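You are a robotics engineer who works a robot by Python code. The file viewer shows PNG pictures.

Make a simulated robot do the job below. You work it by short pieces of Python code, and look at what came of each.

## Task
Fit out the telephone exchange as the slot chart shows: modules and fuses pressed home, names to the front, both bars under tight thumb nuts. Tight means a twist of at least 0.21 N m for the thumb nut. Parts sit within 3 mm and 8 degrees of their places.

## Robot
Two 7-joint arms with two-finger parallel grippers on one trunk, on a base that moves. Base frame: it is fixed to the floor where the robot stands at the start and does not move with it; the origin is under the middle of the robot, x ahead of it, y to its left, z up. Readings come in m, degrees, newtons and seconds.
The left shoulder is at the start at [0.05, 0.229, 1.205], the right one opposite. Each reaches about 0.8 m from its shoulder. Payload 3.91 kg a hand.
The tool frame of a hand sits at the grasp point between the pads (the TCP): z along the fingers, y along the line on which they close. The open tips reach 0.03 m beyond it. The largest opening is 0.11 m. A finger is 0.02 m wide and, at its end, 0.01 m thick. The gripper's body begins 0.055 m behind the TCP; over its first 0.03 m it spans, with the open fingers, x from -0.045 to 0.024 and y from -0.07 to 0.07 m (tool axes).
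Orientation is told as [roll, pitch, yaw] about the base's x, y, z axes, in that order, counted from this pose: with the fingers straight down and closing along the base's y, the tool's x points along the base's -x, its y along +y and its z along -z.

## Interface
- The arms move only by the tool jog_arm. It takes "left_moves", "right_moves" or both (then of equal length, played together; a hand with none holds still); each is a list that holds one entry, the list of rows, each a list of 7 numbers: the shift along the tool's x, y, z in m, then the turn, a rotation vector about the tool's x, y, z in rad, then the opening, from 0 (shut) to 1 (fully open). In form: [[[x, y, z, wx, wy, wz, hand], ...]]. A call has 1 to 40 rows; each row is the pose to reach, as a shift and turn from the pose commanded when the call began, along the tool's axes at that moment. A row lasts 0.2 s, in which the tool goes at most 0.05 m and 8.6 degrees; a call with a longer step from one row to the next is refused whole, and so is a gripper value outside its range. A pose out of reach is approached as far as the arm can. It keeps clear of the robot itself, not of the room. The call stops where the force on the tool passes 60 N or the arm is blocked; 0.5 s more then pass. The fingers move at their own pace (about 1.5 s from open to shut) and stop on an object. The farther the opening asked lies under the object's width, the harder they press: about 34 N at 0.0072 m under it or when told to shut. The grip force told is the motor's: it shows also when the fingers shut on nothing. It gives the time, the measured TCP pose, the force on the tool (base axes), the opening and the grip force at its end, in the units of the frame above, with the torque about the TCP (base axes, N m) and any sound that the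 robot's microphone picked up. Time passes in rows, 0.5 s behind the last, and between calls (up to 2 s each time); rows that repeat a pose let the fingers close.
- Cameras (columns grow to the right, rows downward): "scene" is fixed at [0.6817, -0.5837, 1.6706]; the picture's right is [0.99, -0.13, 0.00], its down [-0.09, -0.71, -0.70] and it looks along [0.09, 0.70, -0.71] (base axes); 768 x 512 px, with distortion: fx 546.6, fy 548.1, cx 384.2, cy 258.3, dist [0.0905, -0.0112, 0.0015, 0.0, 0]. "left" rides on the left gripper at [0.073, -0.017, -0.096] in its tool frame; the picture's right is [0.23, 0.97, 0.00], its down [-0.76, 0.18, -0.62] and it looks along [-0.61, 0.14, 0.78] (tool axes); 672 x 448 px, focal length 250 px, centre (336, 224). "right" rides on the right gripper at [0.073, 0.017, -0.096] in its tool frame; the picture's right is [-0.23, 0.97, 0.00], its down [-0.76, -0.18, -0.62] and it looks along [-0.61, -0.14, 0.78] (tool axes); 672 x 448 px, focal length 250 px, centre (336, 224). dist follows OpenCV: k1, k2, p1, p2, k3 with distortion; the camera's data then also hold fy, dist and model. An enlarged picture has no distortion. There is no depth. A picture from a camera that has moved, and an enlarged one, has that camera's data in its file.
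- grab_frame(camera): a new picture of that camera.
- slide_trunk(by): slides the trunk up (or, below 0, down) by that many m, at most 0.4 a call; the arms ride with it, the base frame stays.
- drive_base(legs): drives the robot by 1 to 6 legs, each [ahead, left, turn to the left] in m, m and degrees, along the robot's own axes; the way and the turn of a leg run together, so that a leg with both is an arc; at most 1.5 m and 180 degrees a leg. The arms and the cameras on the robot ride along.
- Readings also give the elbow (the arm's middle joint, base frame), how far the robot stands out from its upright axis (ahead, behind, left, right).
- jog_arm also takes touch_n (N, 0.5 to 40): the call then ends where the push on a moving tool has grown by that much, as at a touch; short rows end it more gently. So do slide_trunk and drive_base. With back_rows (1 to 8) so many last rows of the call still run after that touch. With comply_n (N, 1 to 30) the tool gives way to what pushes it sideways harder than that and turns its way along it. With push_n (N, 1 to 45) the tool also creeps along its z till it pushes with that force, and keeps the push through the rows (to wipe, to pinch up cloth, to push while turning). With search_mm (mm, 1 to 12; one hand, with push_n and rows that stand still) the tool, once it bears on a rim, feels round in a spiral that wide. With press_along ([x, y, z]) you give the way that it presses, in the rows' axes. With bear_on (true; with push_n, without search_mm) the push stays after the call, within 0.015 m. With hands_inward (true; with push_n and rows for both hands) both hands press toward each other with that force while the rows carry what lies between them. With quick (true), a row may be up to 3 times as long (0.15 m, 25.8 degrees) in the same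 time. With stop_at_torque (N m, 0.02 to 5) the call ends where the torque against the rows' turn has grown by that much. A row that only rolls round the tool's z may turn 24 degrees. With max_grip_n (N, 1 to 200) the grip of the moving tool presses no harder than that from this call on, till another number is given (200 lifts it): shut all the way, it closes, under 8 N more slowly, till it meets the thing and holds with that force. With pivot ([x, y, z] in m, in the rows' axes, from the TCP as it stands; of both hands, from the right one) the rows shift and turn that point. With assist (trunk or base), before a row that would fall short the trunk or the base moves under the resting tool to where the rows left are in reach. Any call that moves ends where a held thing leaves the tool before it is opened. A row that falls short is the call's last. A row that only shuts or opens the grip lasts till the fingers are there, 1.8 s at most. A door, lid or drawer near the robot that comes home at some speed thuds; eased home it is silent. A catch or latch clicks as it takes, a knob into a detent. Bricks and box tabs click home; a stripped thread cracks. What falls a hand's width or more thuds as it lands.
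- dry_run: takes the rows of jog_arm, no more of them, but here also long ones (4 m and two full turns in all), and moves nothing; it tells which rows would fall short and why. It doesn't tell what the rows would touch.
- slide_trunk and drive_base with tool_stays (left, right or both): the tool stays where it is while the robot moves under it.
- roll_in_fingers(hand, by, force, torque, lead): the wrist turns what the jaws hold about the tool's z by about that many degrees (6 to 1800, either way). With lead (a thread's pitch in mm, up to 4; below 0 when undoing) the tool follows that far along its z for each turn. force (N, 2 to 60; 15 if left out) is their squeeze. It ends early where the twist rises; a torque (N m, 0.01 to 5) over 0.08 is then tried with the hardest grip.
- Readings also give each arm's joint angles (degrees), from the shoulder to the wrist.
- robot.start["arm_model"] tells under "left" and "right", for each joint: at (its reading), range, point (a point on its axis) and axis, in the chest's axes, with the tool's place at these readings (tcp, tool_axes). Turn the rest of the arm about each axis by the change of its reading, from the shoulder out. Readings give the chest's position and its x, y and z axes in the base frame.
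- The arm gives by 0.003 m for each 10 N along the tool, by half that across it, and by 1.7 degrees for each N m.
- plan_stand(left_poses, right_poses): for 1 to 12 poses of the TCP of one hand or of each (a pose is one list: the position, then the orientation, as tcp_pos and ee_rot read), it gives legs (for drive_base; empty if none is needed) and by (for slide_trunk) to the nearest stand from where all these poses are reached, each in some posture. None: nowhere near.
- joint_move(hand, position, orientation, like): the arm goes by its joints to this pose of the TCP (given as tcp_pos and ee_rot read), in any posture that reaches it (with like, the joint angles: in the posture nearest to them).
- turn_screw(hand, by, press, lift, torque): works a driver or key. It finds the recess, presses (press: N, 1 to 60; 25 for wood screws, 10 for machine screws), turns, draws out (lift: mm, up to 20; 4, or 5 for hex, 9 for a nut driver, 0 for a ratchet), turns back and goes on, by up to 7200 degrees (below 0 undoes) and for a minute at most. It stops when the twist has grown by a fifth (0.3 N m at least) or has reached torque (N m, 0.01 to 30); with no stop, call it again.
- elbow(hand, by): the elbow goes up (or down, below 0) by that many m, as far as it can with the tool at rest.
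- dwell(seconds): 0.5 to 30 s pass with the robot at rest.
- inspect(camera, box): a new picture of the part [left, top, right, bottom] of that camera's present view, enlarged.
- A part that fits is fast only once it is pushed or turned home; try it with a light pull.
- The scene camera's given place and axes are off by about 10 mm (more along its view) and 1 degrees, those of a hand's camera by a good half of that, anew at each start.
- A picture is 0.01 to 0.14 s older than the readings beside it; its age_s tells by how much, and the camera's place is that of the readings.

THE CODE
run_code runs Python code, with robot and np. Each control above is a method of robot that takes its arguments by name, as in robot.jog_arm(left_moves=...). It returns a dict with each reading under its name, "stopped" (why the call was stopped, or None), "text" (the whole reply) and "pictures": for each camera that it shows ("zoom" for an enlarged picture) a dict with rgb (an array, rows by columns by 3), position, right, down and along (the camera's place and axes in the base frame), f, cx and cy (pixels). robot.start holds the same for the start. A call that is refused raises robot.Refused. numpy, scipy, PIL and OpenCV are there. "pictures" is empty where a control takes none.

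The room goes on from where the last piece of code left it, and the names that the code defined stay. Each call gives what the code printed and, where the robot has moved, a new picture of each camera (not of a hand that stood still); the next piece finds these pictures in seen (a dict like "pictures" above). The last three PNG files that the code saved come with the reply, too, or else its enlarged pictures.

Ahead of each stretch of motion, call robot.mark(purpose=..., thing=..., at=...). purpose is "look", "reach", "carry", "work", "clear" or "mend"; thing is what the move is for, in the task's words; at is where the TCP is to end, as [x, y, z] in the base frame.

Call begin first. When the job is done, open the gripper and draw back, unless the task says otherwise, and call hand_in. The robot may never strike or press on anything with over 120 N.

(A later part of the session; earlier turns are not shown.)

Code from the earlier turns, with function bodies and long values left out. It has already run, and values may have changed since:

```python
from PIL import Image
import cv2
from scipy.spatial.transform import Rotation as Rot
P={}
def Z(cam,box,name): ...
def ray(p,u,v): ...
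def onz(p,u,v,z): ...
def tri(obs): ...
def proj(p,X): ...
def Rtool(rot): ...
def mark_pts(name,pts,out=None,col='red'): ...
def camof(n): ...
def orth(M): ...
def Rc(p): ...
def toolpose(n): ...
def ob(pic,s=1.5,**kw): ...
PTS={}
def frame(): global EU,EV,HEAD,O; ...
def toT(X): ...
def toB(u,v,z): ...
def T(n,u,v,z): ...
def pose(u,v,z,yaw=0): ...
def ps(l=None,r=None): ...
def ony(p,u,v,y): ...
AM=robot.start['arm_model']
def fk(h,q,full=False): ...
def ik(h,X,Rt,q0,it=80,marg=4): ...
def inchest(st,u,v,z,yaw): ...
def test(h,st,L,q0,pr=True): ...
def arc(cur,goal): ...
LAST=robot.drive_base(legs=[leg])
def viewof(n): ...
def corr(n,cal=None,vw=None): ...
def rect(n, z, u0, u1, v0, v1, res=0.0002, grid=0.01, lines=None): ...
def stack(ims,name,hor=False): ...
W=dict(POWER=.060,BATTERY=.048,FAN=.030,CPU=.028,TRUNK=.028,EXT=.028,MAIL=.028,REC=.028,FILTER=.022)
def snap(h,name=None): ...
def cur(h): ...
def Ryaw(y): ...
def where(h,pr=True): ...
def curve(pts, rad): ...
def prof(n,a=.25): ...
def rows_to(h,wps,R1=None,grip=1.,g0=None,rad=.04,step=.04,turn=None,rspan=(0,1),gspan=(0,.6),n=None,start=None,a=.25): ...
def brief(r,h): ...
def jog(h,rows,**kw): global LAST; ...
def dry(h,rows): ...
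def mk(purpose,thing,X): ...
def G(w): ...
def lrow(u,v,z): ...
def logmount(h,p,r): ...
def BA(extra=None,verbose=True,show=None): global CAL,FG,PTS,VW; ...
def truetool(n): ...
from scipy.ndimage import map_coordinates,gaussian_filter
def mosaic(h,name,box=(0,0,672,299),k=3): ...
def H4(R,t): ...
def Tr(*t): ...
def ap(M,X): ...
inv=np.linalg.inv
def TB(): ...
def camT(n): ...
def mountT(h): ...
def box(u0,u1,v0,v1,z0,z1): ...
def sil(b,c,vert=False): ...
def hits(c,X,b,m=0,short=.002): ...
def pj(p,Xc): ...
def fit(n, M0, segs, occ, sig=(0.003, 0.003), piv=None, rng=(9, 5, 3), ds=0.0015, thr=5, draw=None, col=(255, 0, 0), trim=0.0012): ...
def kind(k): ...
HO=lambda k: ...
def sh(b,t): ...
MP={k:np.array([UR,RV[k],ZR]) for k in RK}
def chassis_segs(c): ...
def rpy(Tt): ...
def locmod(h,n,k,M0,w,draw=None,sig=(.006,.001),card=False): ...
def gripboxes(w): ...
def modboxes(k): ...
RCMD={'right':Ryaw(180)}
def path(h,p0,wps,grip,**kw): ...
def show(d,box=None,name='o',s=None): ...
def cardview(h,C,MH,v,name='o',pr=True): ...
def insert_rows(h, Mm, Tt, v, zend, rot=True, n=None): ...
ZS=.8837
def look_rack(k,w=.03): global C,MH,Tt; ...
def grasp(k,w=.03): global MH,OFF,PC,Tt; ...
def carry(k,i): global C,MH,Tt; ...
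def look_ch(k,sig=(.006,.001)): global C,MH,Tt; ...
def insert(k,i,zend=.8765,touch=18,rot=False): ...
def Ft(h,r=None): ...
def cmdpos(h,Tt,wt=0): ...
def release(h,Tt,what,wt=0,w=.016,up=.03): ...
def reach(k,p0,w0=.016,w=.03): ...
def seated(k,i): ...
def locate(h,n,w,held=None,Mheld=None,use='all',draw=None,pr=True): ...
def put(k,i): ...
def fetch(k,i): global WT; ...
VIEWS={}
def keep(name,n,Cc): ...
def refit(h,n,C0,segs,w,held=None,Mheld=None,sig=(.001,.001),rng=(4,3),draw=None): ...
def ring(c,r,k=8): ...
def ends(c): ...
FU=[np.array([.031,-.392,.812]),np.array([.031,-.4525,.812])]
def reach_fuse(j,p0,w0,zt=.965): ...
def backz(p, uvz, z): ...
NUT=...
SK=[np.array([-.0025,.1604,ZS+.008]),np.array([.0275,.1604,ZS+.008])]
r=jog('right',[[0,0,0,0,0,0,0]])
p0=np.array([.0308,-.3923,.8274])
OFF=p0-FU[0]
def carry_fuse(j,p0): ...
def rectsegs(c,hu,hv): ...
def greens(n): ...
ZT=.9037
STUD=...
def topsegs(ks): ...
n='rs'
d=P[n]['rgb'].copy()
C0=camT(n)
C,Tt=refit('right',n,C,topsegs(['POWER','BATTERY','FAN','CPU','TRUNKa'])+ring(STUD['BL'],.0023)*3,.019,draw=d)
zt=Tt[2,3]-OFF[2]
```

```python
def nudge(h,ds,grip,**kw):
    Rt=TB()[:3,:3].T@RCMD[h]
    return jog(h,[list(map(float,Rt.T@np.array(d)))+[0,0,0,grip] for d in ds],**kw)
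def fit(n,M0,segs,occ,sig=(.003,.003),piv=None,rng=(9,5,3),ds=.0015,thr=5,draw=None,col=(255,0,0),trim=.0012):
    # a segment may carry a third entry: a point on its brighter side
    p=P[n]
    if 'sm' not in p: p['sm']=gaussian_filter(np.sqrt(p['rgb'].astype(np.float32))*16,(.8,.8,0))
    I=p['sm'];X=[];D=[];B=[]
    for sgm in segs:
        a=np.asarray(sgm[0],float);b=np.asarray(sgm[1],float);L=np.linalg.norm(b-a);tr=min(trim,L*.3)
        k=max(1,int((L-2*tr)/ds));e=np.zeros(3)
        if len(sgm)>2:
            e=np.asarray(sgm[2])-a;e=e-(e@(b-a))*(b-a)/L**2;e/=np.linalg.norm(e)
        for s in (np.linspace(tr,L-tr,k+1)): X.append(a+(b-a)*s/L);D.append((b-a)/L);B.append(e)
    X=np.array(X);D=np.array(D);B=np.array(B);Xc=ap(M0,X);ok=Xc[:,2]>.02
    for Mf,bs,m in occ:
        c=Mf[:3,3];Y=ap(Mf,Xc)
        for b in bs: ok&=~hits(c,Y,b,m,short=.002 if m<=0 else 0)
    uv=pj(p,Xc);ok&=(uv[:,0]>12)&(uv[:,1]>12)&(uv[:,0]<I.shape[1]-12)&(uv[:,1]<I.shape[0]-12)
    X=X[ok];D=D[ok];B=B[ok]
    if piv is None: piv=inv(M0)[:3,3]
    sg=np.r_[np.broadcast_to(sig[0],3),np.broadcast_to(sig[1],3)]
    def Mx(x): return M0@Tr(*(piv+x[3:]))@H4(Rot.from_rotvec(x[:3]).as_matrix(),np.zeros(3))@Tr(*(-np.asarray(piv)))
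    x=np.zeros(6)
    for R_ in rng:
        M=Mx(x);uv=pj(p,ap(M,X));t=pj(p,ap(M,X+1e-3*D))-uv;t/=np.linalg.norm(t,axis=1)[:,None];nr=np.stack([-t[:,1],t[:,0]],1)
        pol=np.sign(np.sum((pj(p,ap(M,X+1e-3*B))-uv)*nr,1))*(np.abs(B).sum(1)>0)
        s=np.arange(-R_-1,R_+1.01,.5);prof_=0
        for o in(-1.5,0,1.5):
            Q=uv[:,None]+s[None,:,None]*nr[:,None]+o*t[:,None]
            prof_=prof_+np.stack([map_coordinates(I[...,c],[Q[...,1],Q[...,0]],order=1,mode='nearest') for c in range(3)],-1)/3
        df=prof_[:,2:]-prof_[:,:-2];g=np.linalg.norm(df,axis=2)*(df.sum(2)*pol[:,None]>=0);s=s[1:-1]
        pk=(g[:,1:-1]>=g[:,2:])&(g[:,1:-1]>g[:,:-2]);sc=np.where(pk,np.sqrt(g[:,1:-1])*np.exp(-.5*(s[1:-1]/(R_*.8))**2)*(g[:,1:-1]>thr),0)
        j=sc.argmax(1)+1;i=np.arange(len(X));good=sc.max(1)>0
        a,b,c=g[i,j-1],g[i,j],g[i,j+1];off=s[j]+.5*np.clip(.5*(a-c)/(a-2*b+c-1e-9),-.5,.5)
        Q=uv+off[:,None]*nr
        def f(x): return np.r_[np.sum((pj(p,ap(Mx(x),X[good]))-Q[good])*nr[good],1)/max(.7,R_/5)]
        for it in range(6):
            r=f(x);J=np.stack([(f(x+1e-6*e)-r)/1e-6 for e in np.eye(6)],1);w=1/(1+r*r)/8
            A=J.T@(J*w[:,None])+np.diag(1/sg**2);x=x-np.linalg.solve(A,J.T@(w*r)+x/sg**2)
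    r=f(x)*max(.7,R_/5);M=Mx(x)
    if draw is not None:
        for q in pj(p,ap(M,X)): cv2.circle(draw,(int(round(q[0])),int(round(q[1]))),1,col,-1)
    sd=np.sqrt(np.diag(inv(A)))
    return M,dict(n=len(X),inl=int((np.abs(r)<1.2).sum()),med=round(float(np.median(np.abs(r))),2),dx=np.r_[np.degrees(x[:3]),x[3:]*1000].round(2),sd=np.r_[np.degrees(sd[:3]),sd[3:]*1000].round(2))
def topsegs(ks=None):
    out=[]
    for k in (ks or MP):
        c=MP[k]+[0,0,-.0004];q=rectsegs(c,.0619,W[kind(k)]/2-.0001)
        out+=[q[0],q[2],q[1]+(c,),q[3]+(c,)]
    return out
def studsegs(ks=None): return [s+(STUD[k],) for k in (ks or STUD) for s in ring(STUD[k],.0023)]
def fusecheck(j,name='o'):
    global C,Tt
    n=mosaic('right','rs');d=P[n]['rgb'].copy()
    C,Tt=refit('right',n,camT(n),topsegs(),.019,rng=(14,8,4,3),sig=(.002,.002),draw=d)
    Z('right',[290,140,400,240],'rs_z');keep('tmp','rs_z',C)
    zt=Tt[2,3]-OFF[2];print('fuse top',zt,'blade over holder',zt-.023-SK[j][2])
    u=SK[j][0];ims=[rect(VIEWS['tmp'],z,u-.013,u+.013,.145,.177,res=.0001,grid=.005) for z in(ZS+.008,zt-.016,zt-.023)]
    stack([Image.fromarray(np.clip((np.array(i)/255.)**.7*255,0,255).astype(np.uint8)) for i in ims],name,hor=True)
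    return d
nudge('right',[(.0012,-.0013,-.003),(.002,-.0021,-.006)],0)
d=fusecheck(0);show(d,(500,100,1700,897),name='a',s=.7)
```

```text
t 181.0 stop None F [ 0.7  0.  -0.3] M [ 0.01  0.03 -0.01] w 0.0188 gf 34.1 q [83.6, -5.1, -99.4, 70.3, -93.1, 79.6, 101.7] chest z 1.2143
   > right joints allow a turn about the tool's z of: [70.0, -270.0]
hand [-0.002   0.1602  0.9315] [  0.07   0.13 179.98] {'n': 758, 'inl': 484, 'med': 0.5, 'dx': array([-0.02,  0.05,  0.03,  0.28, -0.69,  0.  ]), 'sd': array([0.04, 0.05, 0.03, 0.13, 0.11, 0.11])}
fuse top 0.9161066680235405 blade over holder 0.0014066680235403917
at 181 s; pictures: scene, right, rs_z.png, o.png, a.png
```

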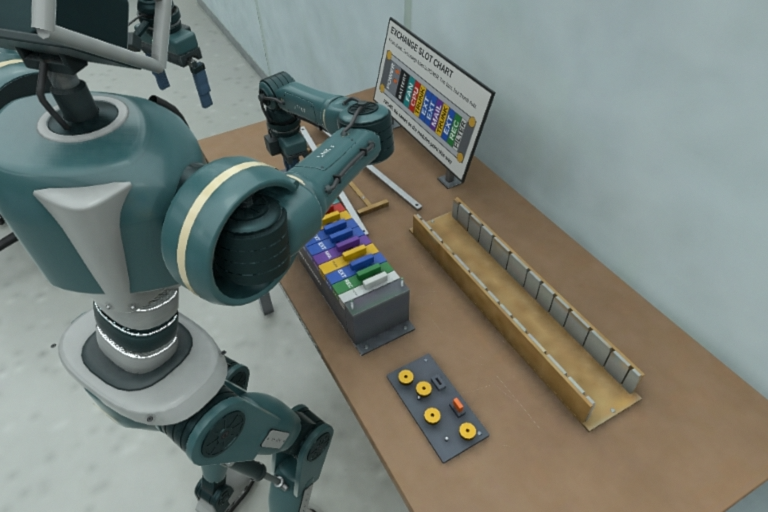

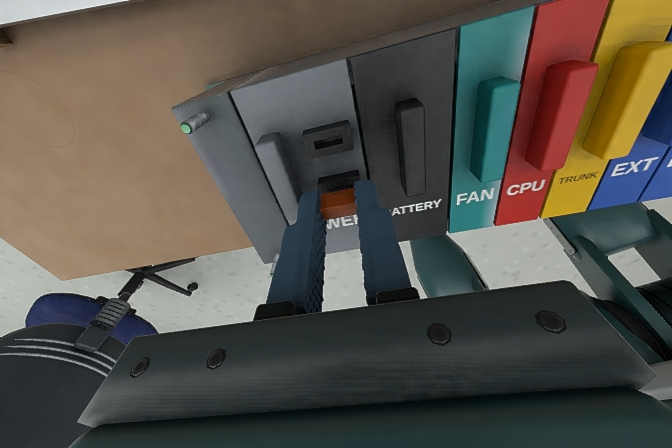

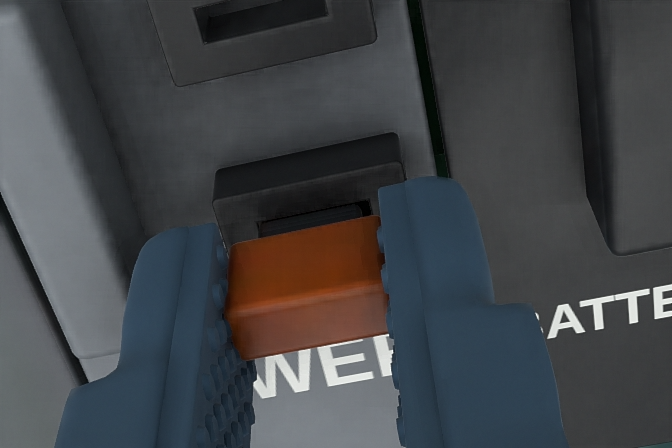

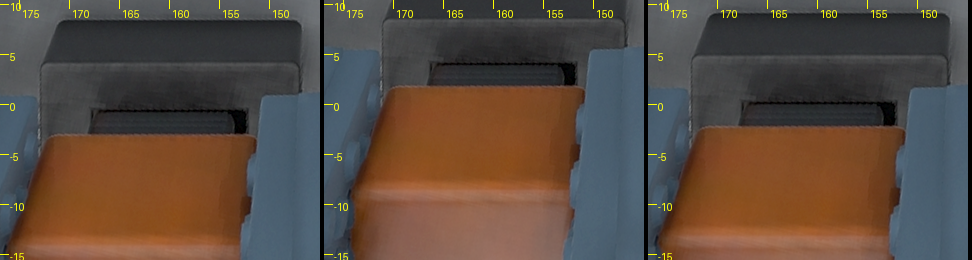

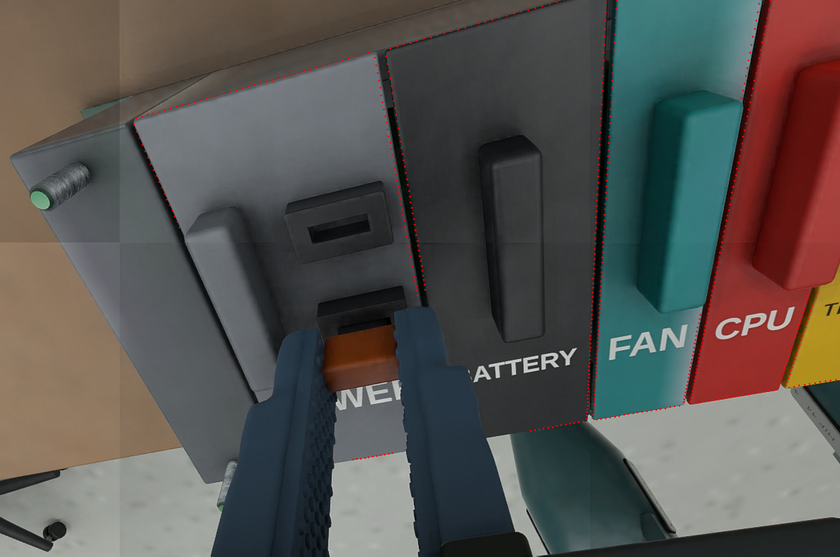

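```python
mk('work','fuse',toB(*(SK[0]+[0,0,.016]+OFF)))
nudge('right',[(-.0007,-.0005,-.0003),(-.0007,-.0005,-.004),(-.0007,-.0005,-.009),(-.0007,-.0005,-.0145)],0,touch_n=16)
d=fusecheck(0)
```

```text
t 182.2 stop None F [-3.2  0.2  8.9] M [ 0.01  0.1  -0.01] w 0.0188 gf 34.0 q [82.6, -5.2, -100.0, 69.9, -93.7, 78.6, 101.5] chest z 1.2144
   > right joints allow a turn about the tool's z of: [70.0, -270.0]
   > heard: snap
hand [-0.0033  0.1597  0.9224] [ -0.26   0.   179.98] {'n': 659, 'inl': 409, 'med': 0.8, 'dx': array([-0.06,  0.04,  0.12, -0.54,  0.62, -0.39]), 'sd': array([0.04, 0.05, 0.03, 0.12, 0.12, 0.1 ])}
fuse top 0.9069553204055575 blade over holder -0.007744679594442583
at 182 s; pictures: scene, right, rs_z.png, o.png
```

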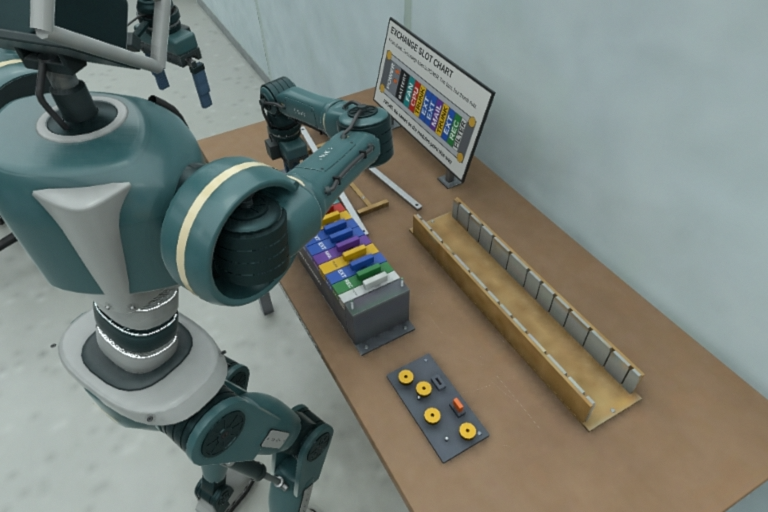

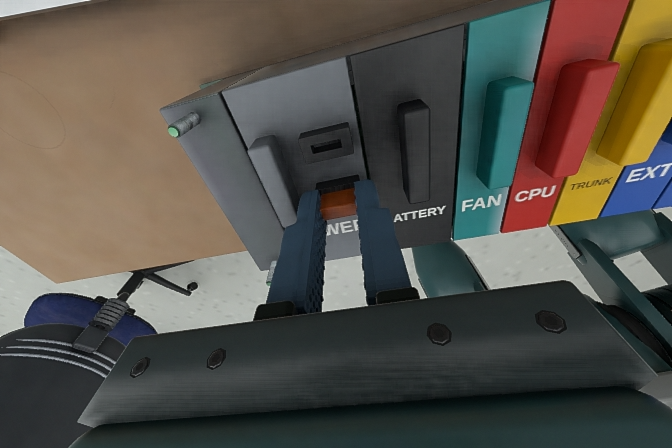

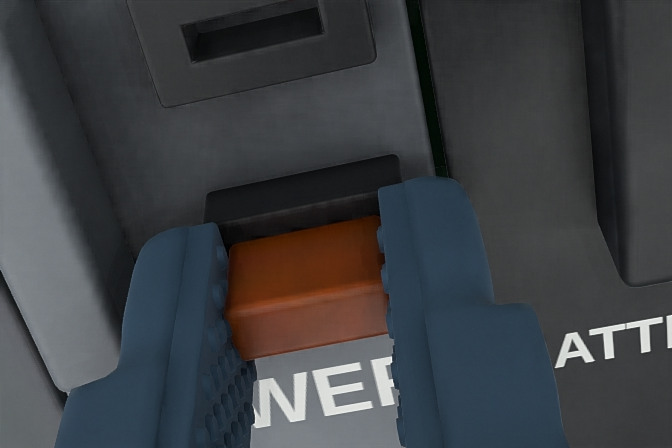

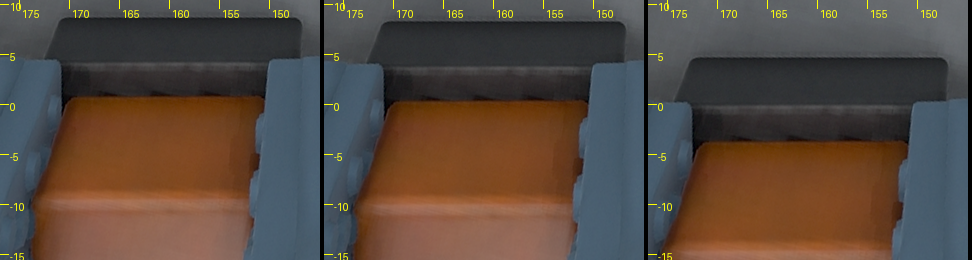

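```python
p0=release('right',Tt,'fuse',wt=0,w=.024)
reach_fuse(1,p0,.024,zt=.975)
def traysegs(nuts=(0,1,2,3)):
    out=[]
    for i in nuts:
        out+=[s+(2*s[0]-NUT[i],) for s in ring(NUT[i],.0034,8)]
        out+=[s+(NUT[i],) for s in ring(NUT[i],.01395,12)]
    return out
def loctray(h,n,w,nuts=(0,1,2,3),draw=None,extra=[]):
    C0=camT(n);occ=[(mountT(h),gripboxes(w),.001),(C0,extra,.001)]
    M,info=fit(n,inv(C0),traysegs(nuts),occ,sig=(.0015,.002),rng=(14,8,4,3),draw=draw,ds=.001,trim=.0005);C2=inv(M);T2=C2@inv(mountT(h))
    print('hand',T2[:3,3],rpy(T2),info);return C2,T2
n=mosaic('right','rf',box=(100,75,548,299),k=3);d=P[n]['rgb'].copy()
C,Tt=loctray('right',n,.03,draw=d,extra=[sh(box(-.004,.004,-.01,.01,-.016,0),FU[1])]);keep('tmp',n,C)
show(d,name='a',s=.6);rect(VIEWS['tmp'],.812,.01,.05,-.48,-.425,res=.0001,grid=.005).save('o.png')
```

```text
t 182.8 stop None F [-1.   0.7  0.4] M [-0.01 -0.01 -0.03] w 0.0236 gf 0.1 q [82.6, -4.8, -100.1, 70.6, -93.9, 78.4, 101.9] chest z 1.2145
   > right joints allow a turn about the tool's z of: [70.0, -270.0]
23 every row is in reach
t 187.8 stop None F [0.7 0.9 0.2] M [-0.01 -0.01 -0.03] w 0.0297 gf 0.1 q [83.4, 104.3, -127.4, 118.0, -112.6, 51.3, 46.5] chest z 1.2146
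   > right joints allow a turn about the tool's z of: [130.0, -220.0]
hand [ 0.031  -0.4555  0.8259] [  -0.01    0.27 -179.84] {'n': 239, 'inl': 214, 'med': 0.4, 'dx': array([-0.05,  0.02, -0.01, -1.63,  1.76, -1.83]), 'sd': array([0.06, 0.08, 0.06, 0.19, 0.24, 0.22])}
at 188 s; pictures: scene, right, a.png, o.png
```

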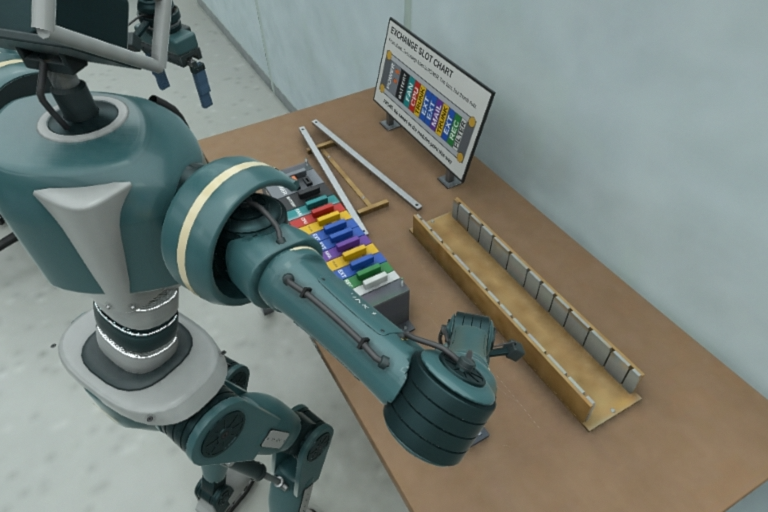

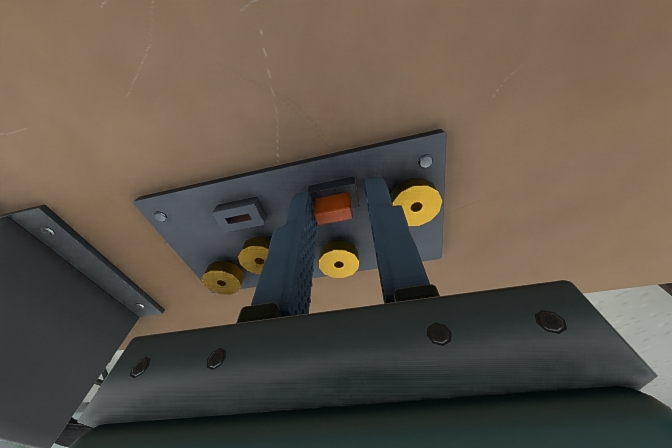

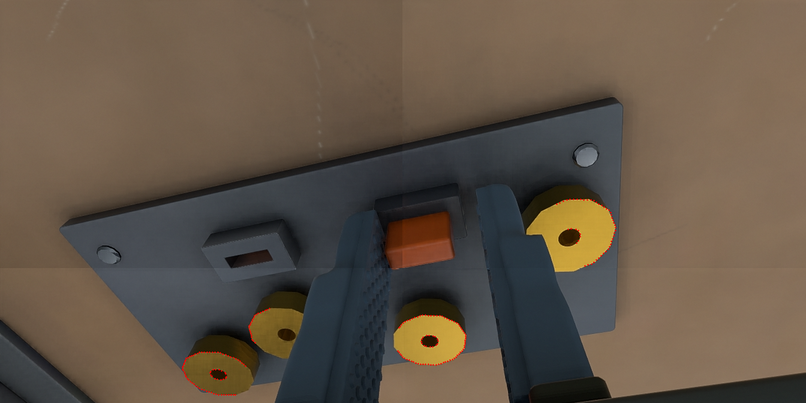

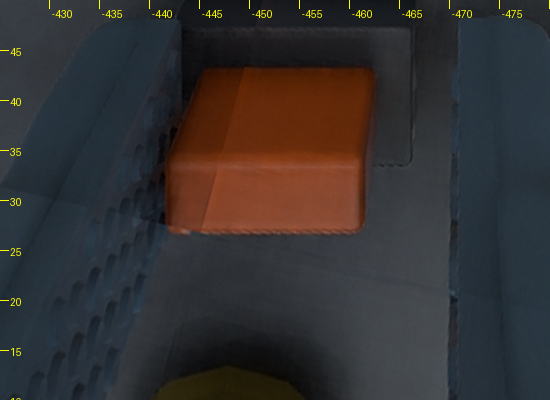

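```python
Rt=TB()[:3,:3].T@RCMD['right'];dd=list(map(float,Rt.T@np.array([-.0003,.0037,.0015])))
r=jog('right',[dd+[0,0,0,G(.026)],dd+[0,0,0,0]]);assert .017<r['right_width']<.022
n=mosaic('right','rf',box=(100,75,548,299),k=3)
C,Tt=loctray('right',n,.02,extra=[sh(box(-.004,.004,-.01,.01,-.016,0),FU[1])])
p0=Tt[:3,3];OFF=np.array([p0[0]-.0307,0,p0[2]-.812]);print(OFF)
SK[1]=np.array([.0273,.160,ZS+.008])
tgt=SK[1]+[0,0,.027]+OFF;mk('carry','fuse',toB(*(SK[1]+[0,0,.016]+OFF)))
rows=path('right',p0,[(p0[0],p0[1],.985),(tgt[0],tgt[1],.985),tgt],0,rad=[(.09,.09),(.09,.035)],step=.047)
r=jog('right',rows);assert r['stopped'] is None
d=fusecheck(1)
```

```text
t 188.5 stop None F [ 0.  -0.4  0.2] M [-0.   -0.01  0.05] w 0.0189 gf 33.7 q [83.4, 103.9, -127.2, 118.4, -112.9, 51.6, 47.5] chest z 1.2146
   > right joints allow a turn about the tool's z of: [130.0, -220.0]
hand [ 0.0314 -0.4515  0.827 ] [  -0.09    0.19 -179.88] {'n': 263, 'inl': 228, 'med': 0.4, 'dx': array([-0.02,  0.04,  0.05, -1.85,  1.43, -0.17]), 'sd': array([0.06, 0.08, 0.06, 0.19, 0.25, 0.21])}
[0.0007 0.     0.015 ]
t 193.3 stop None F [-0.3  0.5  0.3] M [-0.01 -0.03  0.01] w 0.0189 gf 34.5 q [82.8, -4.6, -96.7, 65.3, -94.2, 81.4, 96.1] chest z 1.2125
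   > right joints allow a turn about the tool's z of: [80.0, -260.0]
hand [0.0276 0.162  0.9359] [   0.01    0.33 -179.86] {'n': 813, 'inl': 568, 'med': 0.44, 'dx': array([-0.03,  0.16, -0.06, -0.17, -0.71, -0.08]), 'sd': array([0.04, 0.04, 0.03, 0.12, 0.12, 0.12])}
fuse top 0.9209001184683341 blade over holder 0.006200118468334015
at 193 s; pictures: scene, right, rs_z.png, o.png
```

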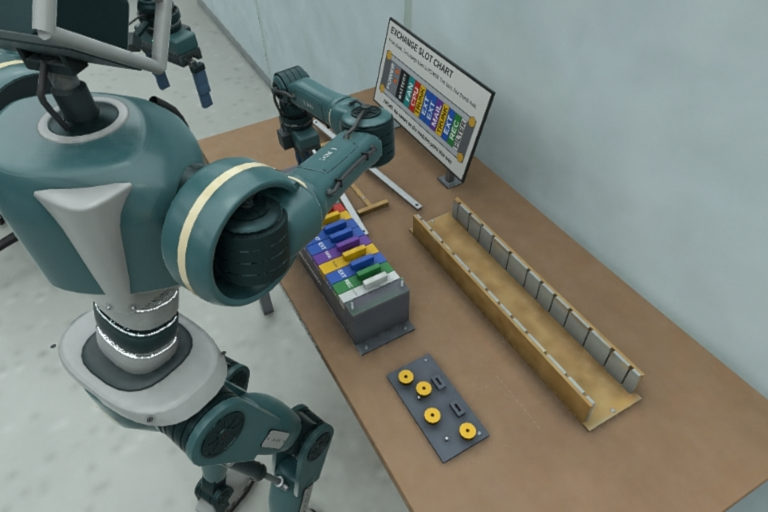

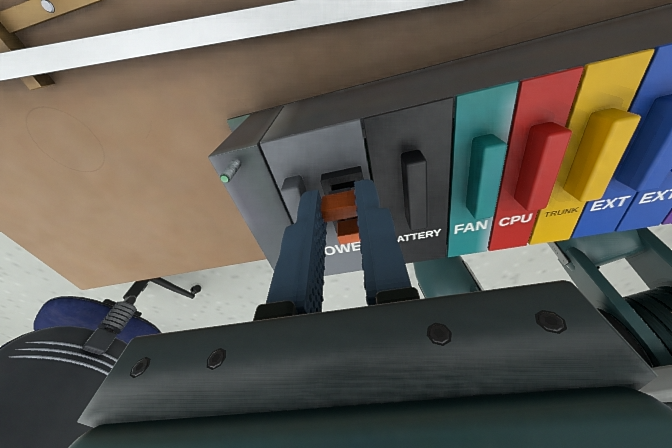

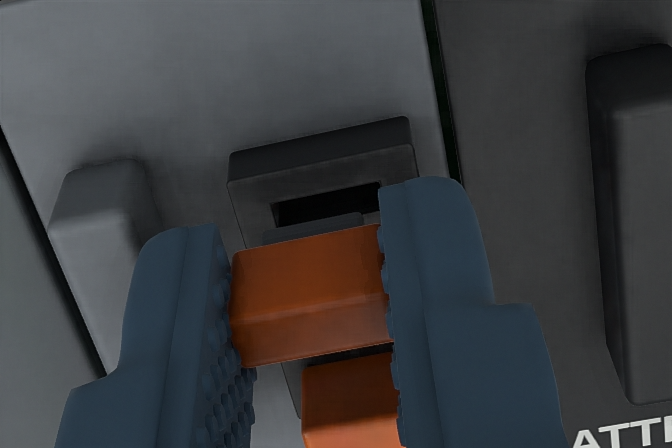

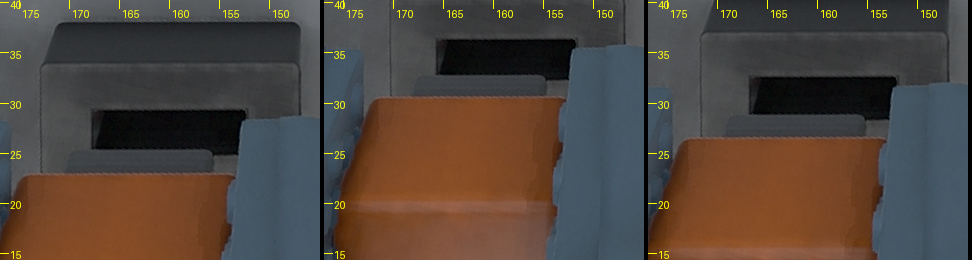

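```python
mk('work','fuse',toB(*(SK[1]+[0,0,.016]+OFF)))
nudge('right',[(.0001,-.0021,-.0015),(.0001,-.0021,-.0045),(.0001,-.0021,-.009),(.0001,-.0021,-.014),(.0001,-.0021,-.0195)],0,touch_n=16)
d=fusecheck(1)
```

```text
t 194.7 stop None F [ 0.9 -0.9 12.4] M [ 0.    0.   -0.03] w 0.0189 gf 33.8 q [81.4, -4.5, -97.6, 65.1, -95.3, 80.0, 96.1] chest z 1.2146
   > right joints allow a turn about the tool's z of: [80.0, -260.0]
   > heard: snap
hand [0.028  0.1603 0.9224] [  -0.23    0.38 -180.  ] {'n': 749, 'inl': 511, 'med': 0.45, 'dx': array([ 0.02, -0.01,  0.06,  0.27, -1.22,  0.07]), 'sd': array([0.04, 0.04, 0.03, 0.11, 0.11, 0.11])}
fuse top 0.9074675866453552 blade over holder -0.007232413354644862
at 195 s; pictures: scene, right, rs_z.png, o.png
```

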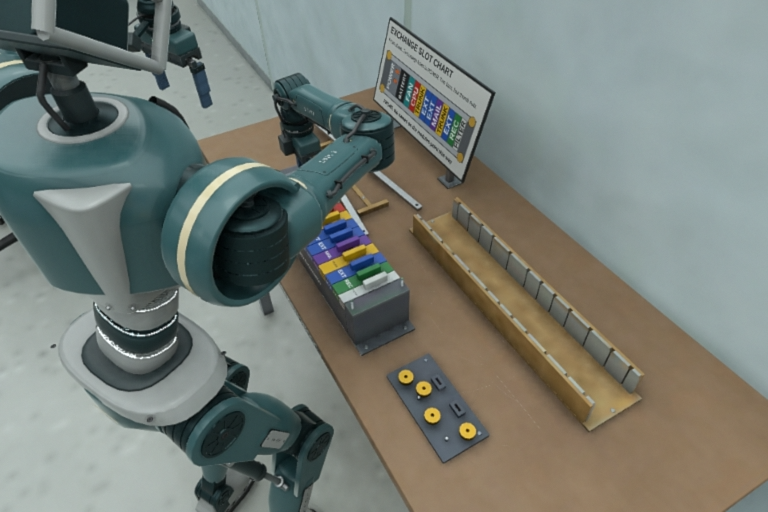

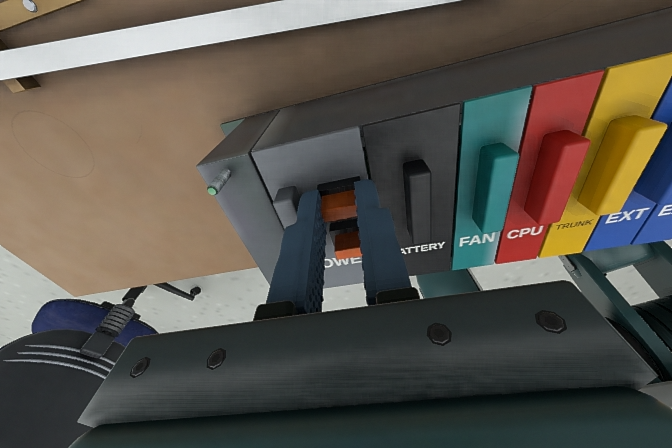

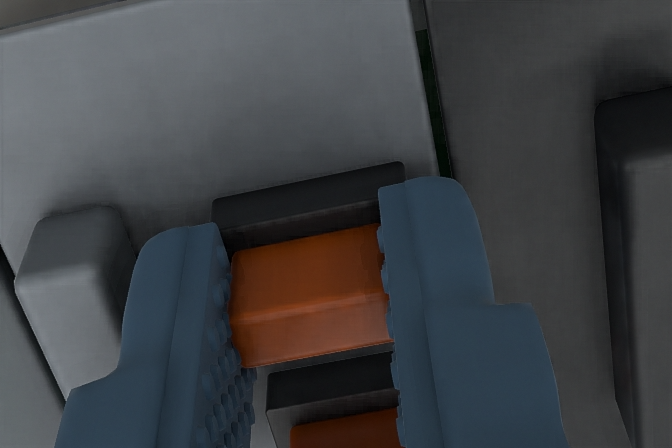

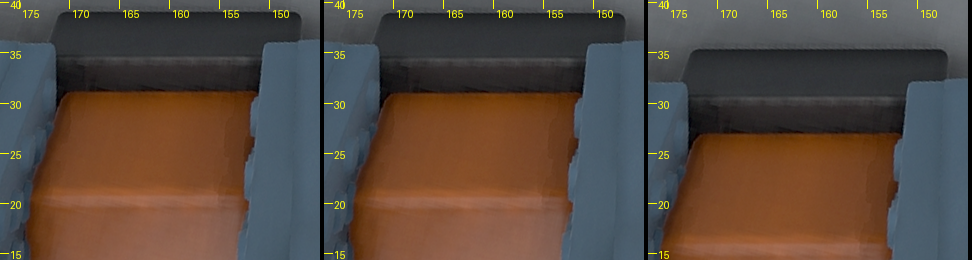

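```python
qL=np.array(LAST['left_joint angles']);qR=np.array(LAST['right_joint angles'])
def chain(h,st,L,q):
    prev=None
    for nm,a in L.items():
        a=np.array(a,float)
        for s in (np.linspace(0,1,12)[1:] if prev is not None else [1]):
            X,Rt=inchest(st,*(a if prev is None else prev+(a-prev)*s));q,e,el=ik(h,X,Rt,q)
        prev=a;d=np.linalg.norm(X+[0,0,.19]-np.array(AM[h]['point'][1]))
        print(h,nm,'err',round(e*1000,1),'d',round(d,3),q.round(0),'elbow',(el+[st[0],st[1],st[3]]).round(2))
st=(-.33,.115,0,1.212)
chain('left',st,dict(start=(.005,.362,1.143,0),b1=(.129,.29,.82,-95.5),up=(.129,.29,.97,-90),front=(-.054,.033,.97,-90),frontd=(-.054,.033,.91,-90),b2=(.229,.271,.82,-81),up2=(.229,.271,.97,-90),back=(.054,0,.97,-90),backd=(.054,0,.91,-90)),qL)
chain('right',st,dict(start=(.14,.205,.95,-205),wait=(-.02,-.30,1.02,-180),n1=(-.017,-.355,.82,-180),FL=(-.054,.222,.93,-180),n3=(-.017,-.444,.82,-180),BR=(.054,-.222,.93,-180),n4=(.019,-.497,.82,-180),BL=(.054,.222,.93,-180),FR=(-.054,-.222,.93,-180),FRup=(-.054,-.222,.97,-180)),qR)
# how far the pelvis sticks out
p=corr('scene1');cx=np.array(LAST['chest position'][:2])
for z in(.76,.8,.84): print(z,[np.round(np.linalg.norm(onz(p,u,v,z)[:2]-cx),3) for u,v in((226,375),(200,335),(60,350),(150,431),(205,405))])
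```

```text
left start err 0.0 d 0.31 [-25. 125.  41. 127. 121. -80.  54.] elbow [-0.19  0.59  1.38]
left b1 err 113.7 d 0.459 [-62. 143.  26. 112.  97. -33. -36.] elbow [-0.05  0.52  1.31]
left up err 26.0 d 0.416 [-62. 143.  45. 107. 106. -57. -33.] elbow [-0.05  0.52  1.32]
left front err 183.7 d 0.388 [-62. 143.  63. 139.  97. -52.   6.] elbow [-0.05  0.52  1.33]
left frontd err 206.6 d 0.4 [-62. 143.  54. 140.  90. -46.   6.] elbow [-0.05  0.52  1.32]
left b2 err 167.6 d 0.552 [-62. 143.  30. 103. 106. -35. -33.] elbow [-0.05  0.52  1.32]
left up2 err 90.5 d 0.517 [-62. 143.  46.  97. 111. -55. -44.] elbow [-0.05  0.52  1.32]
left back err 219.7 d 0.482 [-62. 143.  61. 127. 102. -50.  -8.] elbow [-0.05  0.52  1.32]
left backd err 242.0 d 0.492 [-62. 143.  54. 126. 101. -44. -12.] elbow [-0.05  0.52  1.32]
right start err 0.0 d 0.532 [ 84.  -4. -96.  66. -93.  83.  96.] elbow [ 0.03 -0.07  1.18]
right wait err 0.0 d 0.32 [ 96.  96. -96. 124. -91.  90.  28.] elbow [-0.29 -0.42  1.21]
right n1 err 0.0 d 0.41 [  78.   86. -117.  103. -101.   53.   21.] elbow [-0.24 -0.42  1.2 ]
right FL err 0.1 d 0.415 [  77.   -5.  -97.  102. -104.   87.  108.] elbow [ 0.02 -0.07  1.14]
right n3 err 0.0 d 0.468 [  79.   88. -118.   88.  -89.   51.   -0.] elbow [-0.25 -0.42  1.2 ]
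right BR err 0.0 d 0.363 [  90.   73. -108.  115.  -98.   74.   43.] elbow [-0.17 -0.4   1.21]
right n4 err 0.0 d 0.526 [  76.   80. -115.   69.  -76.   53.  -15.] elbow [-0.21 -0.42  1.19]
right BL err 0.1 d 0.483 [  83.   -4. -100.   83.  -96.   80.   88.] elbow [ 0.03 -0.07  1.17]
right FR err 0.0 d 0.267 [  92.   90. -114.  136. -106.   75.   48.] elbow [-0.26 -0.42  1.2 ]
right FRup err 0.0 d 0.256 [  96.   92. -109.  138. -100.   82.   47.] elbow [-0.27 -0.42  1.21]
0.76 [np.float64(0.067), np.float64(0.098), np.float64(0.28), np.float64(0.116), np.float64(0.072)]
0.8 [np.float64(0.084), np.float64(0.07), np.float64(0.246), np.float64(0.13), np.float64(0.099)]
0.84 [np.float64(0.105), np.float64(0.049), np.float64(0.215), np.float64(0.147), np.float64(0.126)]
at 195 s; pictures: none, as the robot has not moved
```

```python
LB=dict(over=(.129,.29,1.0,-95.5),b1=(.129,.29,.82,-95.5),up=(.129,.29,.97,-90),back=(.054,.033,.97,-90),backd=(.054,.033,.91,-90),b2=(.229,.271,.82,-81),up2=(.229,.271,.97,-90),front=(-.054,0,.97,-90),frontd=(-.054,0,.91,-90))
for q0 in([100,50,-105,100,95,-80,-30],[100,50,-105,100,-85,80,150]):
    chain('left',st,LB,np.array(q0,float));print()
X,Rt=inchest(st,.129,.29,1.0,-95.5);qT,e,_=ik('left',X,Rt,[100,50,-105,100,95,-80,-30])
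for s in np.linspace(0,1,11):
    x,R,pts,_=fk('left',qL+(qT-qL)*s,True);print(round(s,1),(x+[st[0],st[1],st[3]]).round(3),R[:,2].round(2),(pts[3]+[st[0],st[1],st[3]]).round(2))
```

```text
left over err 0.1 d 0.413 [  98.   42. -105.  102.   94.  -80.  -36.] elbow [-0.04  0.54  1.24]
left b1 err 0.0 d 0.459 [  80.   35. -113.   90.   80.  -61.  -36.] elbow [-0.02  0.51  1.16]
left up err 0.3 d 0.416 [  95.   41. -106.  102.   91.  -77.  -30.] elbow [-0.03  0.53  1.23]
left back err 0.0 d 0.459 [  93.    0. -102.   90.   93.  -78.   -1.] elbow [0.03 0.33 1.22]
left backd err 0.0 d 0.47 [  87.   -1. -107.   87.   87.  -73.   -1.] elbow [0.03 0.32 1.19]
left b2 err 0.0 d 0.552 [  77.   20. -109.   58.   92.  -64.  -41.] elbow [0.01 0.43 1.14]
left up2 err 0.2 d 0.517 [  93.   26. -105.   72.   97.  -78.  -45.] elbow [0.01 0.46 1.22]
left front err 0.0 d 0.415 [  94.   -8. -103.  102.   92.  -76.   19.] elbow [0.02 0.28 1.23]
left frontd err 0.0 d 0.427 [  89.  -10. -110.   99.   86.  -71.   20.] elbow [0.02 0.27 1.2 ]

left over err 0.1 d 0.413 [  98.   42. -105.  103.  -86.   80.  144.] elbow [-0.04  0.54  1.24]
left b1 err 0.0 d 0.459 [  80.   35. -113.   90. -100.   61.  144.] elbow [-0.02  0.51  1.16]
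left up err 0.3 d 0.416 [  95.   41. -106.  102.  -89.   77.  150.] elbow [-0.03  0.53  1.23]
left back err 0.0 d 0.459 [ 119.  -13. -130.   90.  -53.   50.  168.] elbow [-0.01  0.26  1.34]
left backd err 0.0 d 0.47 [ 113.  -18. -137.   87.  -53.   43.  168.] elbow [-0.01  0.24  1.31]
left b2 err 0.0 d 0.552 [  90.   11. -141.   58.  -57.   49.  134.] elbow [0.03 0.39 1.2 ]
left up2 err 0.2 d 0.517 [ 110.   17. -137.   72.  -55.   60.  128.] elbow [0.01 0.42 1.3 ]
left front err 38.2 d 0.415 [ 131.  -19. -128.  103.  -38.   39.  168.] elbow [-0.05  0.23  1.39]
left frontd err 56.4 d 0.427 [ 118.  -19. -133.   98.  -46.   37.  168.] elbow [-0.02  0.23  1.34]

0.0 [0.006 0.362 1.142] [ 0. -0. -1.] [-0.19  0.59  1.38]
0.1 [0.016 0.417 1.144] [ 0.06 -0.07 -1.  ] [-0.23  0.62  1.35]
0.2 [0.019 0.456 1.131] [ 0.1  -0.16 -0.98] [-0.26  0.64  1.31]
0.3 [0.024 0.474 1.106] [ 0.12 -0.26 -0.96] [-0.27  0.65  1.27]
0.4 [0.034 0.469 1.076] [ 0.12 -0.36 -0.92] [-0.26  0.65  1.22]
0.5 [0.05  0.444 1.048] [ 0.08 -0.44 -0.89] [-0.24  0.65  1.18]
0.6 [0.068 0.404 1.026] [ 0.03 -0.48 -0.88] [-0.2   0.64  1.16]
0.7 [0.083 0.358 1.011] [-0.03 -0.46 -0.89] [-0.15  0.62  1.15]
0.8 [0.096 0.318 1.002] [-0.07 -0.37 -0.93] [-0.11  0.6   1.17]
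0.9 [0.11  0.293 0.997] [-0.07 -0.21 -0.97] [-0.07  0.57  1.2 ]
1.0 [0.129 0.29  1.   ] [ 0. -0. -1.] [-0.04  0.54  1.24]
at 195 s; pictures: none, as the robot has not moved
```

```python
def toolT(u,v,z,yaw): return H4(Rtool([0,0,yaw]),np.array([u,v,z]))
for tcp in[(0,-.30,1.0),(0,-.31,1.0),(.01,-.31,1.01)]:
    Cc=toolT(*tcp,180)@mountT('right');print(tcp,[pj(P['right0'],ap(inv(Cc),STUD[k])).round(0) for k in('BR','FR','BL','FL')])
ST2=(-.33,.115,0)
ch=toT(LAST['chest position']);ax=np.array(LAST['chest axes'][0]);th=np.degrees(np.arctan2(ax[1],ax[0]))-HEAD;print(ch,th)
rel=np.array([.005-ST2[0],-.31-ST2[1]]);c,s=np.cos(np.radians(th)),np.sin(np.radians(th))
wp=(ch[0]+c*rel[0]-s*rel[1],ch[1]+s*rel[0]+c*rel[1],1.005);print(wp)
p0=release('right',Tt,'fuse',wt=0,w=.024)
mk('clear','fuse',toB(*wp))
rows=path('right',p0,[(p0[0],p0[1],1.005),wp],G(.024),R1=Ryaw(180+th),rspan=(.2,1),rad=[(.05,.1)],step=.047)
r=jog('right',rows)
```

```text
(0, -0.3, 1.0) [array([214., 105.]), array([273., 223.]), array([-204.,  219.]), array([-68., 288.])]
(0, -0.31, 1.0) [array([201., 108.]), array([263., 225.]), array([-211.,  221.]), array([-74., 289.])]
(0.01, -0.31, 1.01) [array([214., 119.]), array([270., 226.]), array([-179.,  223.]), array([-55., 288.])]
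[-0.3601 -0.1212  1.2146] 25.458530527435087
(np.float64(0.12501441296588542), np.float64(-0.3609562624705455), 1.005)
t 195.4 stop None F [ 0.2  0.2 -0.3] M [-0.03  0.01  0.04] w 0.0236 gf 0.1 q [81.4, -4.4, -97.6, 65.0, -95.0, 80.3, 95.9] chest z 1.212
   > right joints allow a turn about the tool's z of: [80.0, -260.0]
t 199.4 stop None F [0.7 0.5 0.6] M [ 0.02  0.01 -0.01] w 0.0236 gf 0.1 q [87.3, 92.3, -91.4, 118.4, -91.6, 86.3, 26.3] chest z 1.2136
   > right joints allow a turn about the tool's z of: [140.0, -190.0]
at 199 s; pictures: scene, right
```

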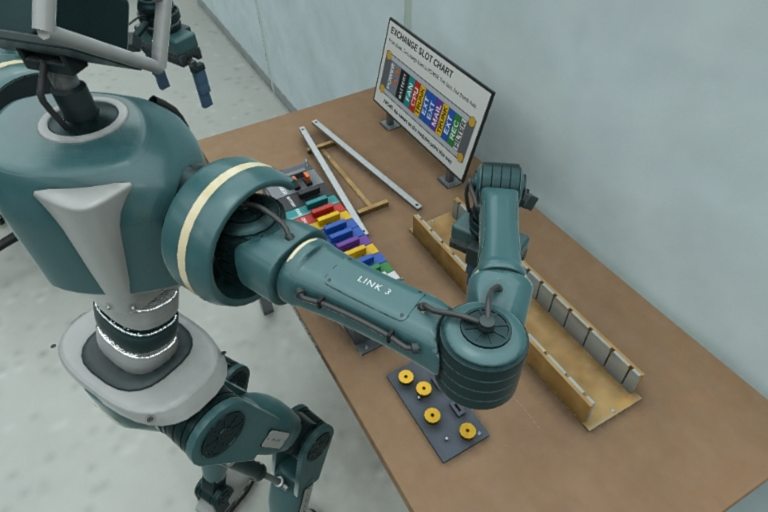

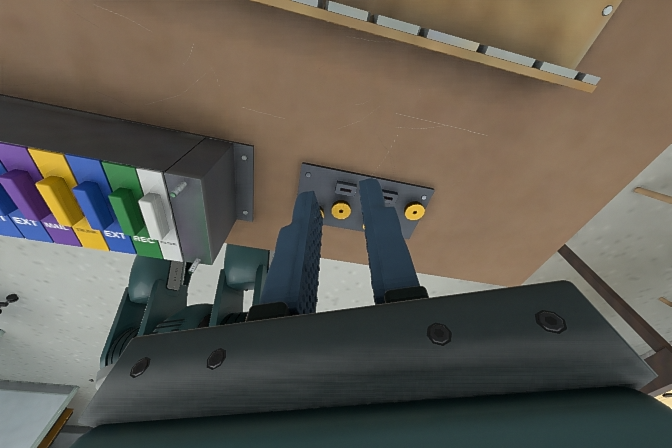

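```python
for uv in((533,158),(577,87),(583,180),(622,133)): print('chair wheel',T('left1',*uv,.03))
print('seat',T('left1',614,195,.48))
ch=np.array(LAST['chest position']);ax=np.array(LAST['chest axes'][0]);hd=np.degrees(np.arctan2(ax[1],ax[0]))
g=toB(ST2[0],ST2[1],0);leg=arc((ch[0],ch[1],hd),(g[0],g[1],HEAD));print(leg)
assert min(T('left1',*uv,.03)[1] for uv in((533,158),(577,87),(583,180)))>.55
mk('reach','bar',toB(.129,.29,.82))
LAST=robot.drive_base(legs=[leg]);print(LAST['text'])
ax=np.array(LAST['chest axes'][0]);print(toT(LAST['chest position']),np.degrees(np.arctan2(ax[1],ax[0]))-HEAD)
```

```text
chair wheel [-0.4273  1.3156  0.03  ]
chair wheel [-0.6972  1.1366  0.03  ]
chair wheel [-0.5367  1.6522  0.03  ]
chair wheel [-0.7521  1.5174  0.03  ]
seat [-0.4646  1.2633  0.48  ]
[0.0845858863007045, 0.22437152732875068, -25.462339388060812]
t: 202.1
left_tcp_pos: [0.5222, 0.5991, 1.1444]
left_ee_rot: [0.0, -0.1, 22.9]
left_force: [-0.4, 0.5, 0.1]
left_wrist_torque: [-0.04, 0.0, 0.02]
left_width: 0.1101
left_grasp_force: 0.0
left_joint angles: [-25.6, 124.9, 41.2, 126.5, 121.3, -79.8, 53.6]
left_elbow: [0.2559, 0.7372, 1.3766]
right_tcp_pos: [0.7818, -0.0197, 1.0032]
right_ee_rot: [-0.2, 0.0, -157.3]
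right_force: [-0.1, -0.3, 0.1]
right_wrist_torque: [-0.06, 0.03, -0.01]
right_width: 0.0236
right_grasp_force: 0.0
right_joint angles: [87.3, 92.3, -91.4, 118.4, -91.6, 86.3, 26.4]
right_elbow: [0.5685, -0.2318, 1.2143]
trunk travel left (down, up): [-0.433, 0.07]
robot x, y, heading: [0.3063, 0.2424, 23.0]
stands out: [0.436, 0.295, 0.547, 0.599]
chest position: [0.3074, 0.2406, 1.2131]
chest axes: [[0.9215, 0.3885, 0.0001], [-0.3885, 0.9215, 0.0004], [0.0, -0.0004, 1.0]]
[-0.33    0.1158  1.2131] -0.013615026836816924
at 202 s; pictures: scene, right, left
```

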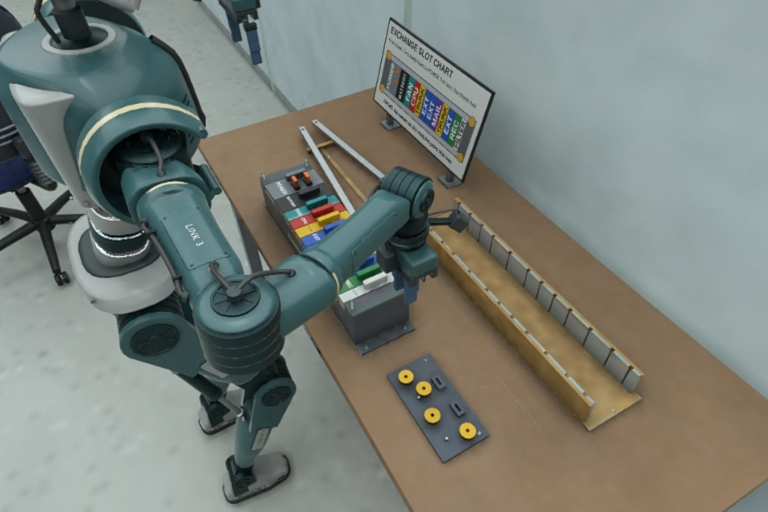

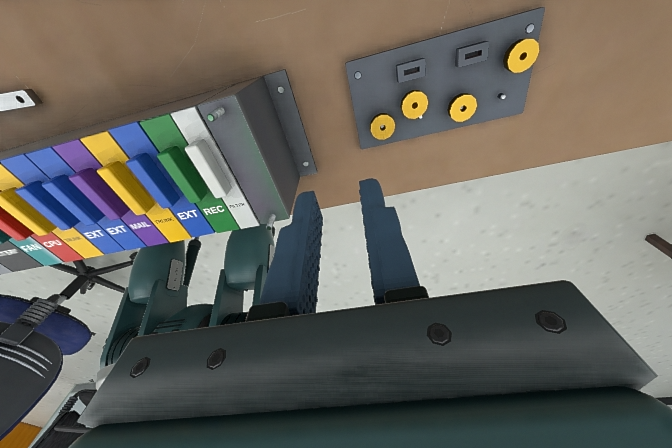

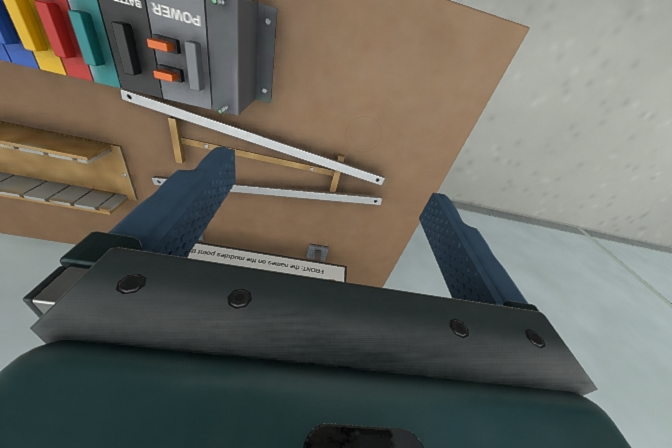

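```python
Z('left',[290,130,410,220],'l3_a');Z('left',[185,0,320,135],'l3_b');Z('left',[100,80,250,200],'l3_c')
```

```text
at 202 s; pictures: l3_a.png, l3_b.png, l3_c.png
```

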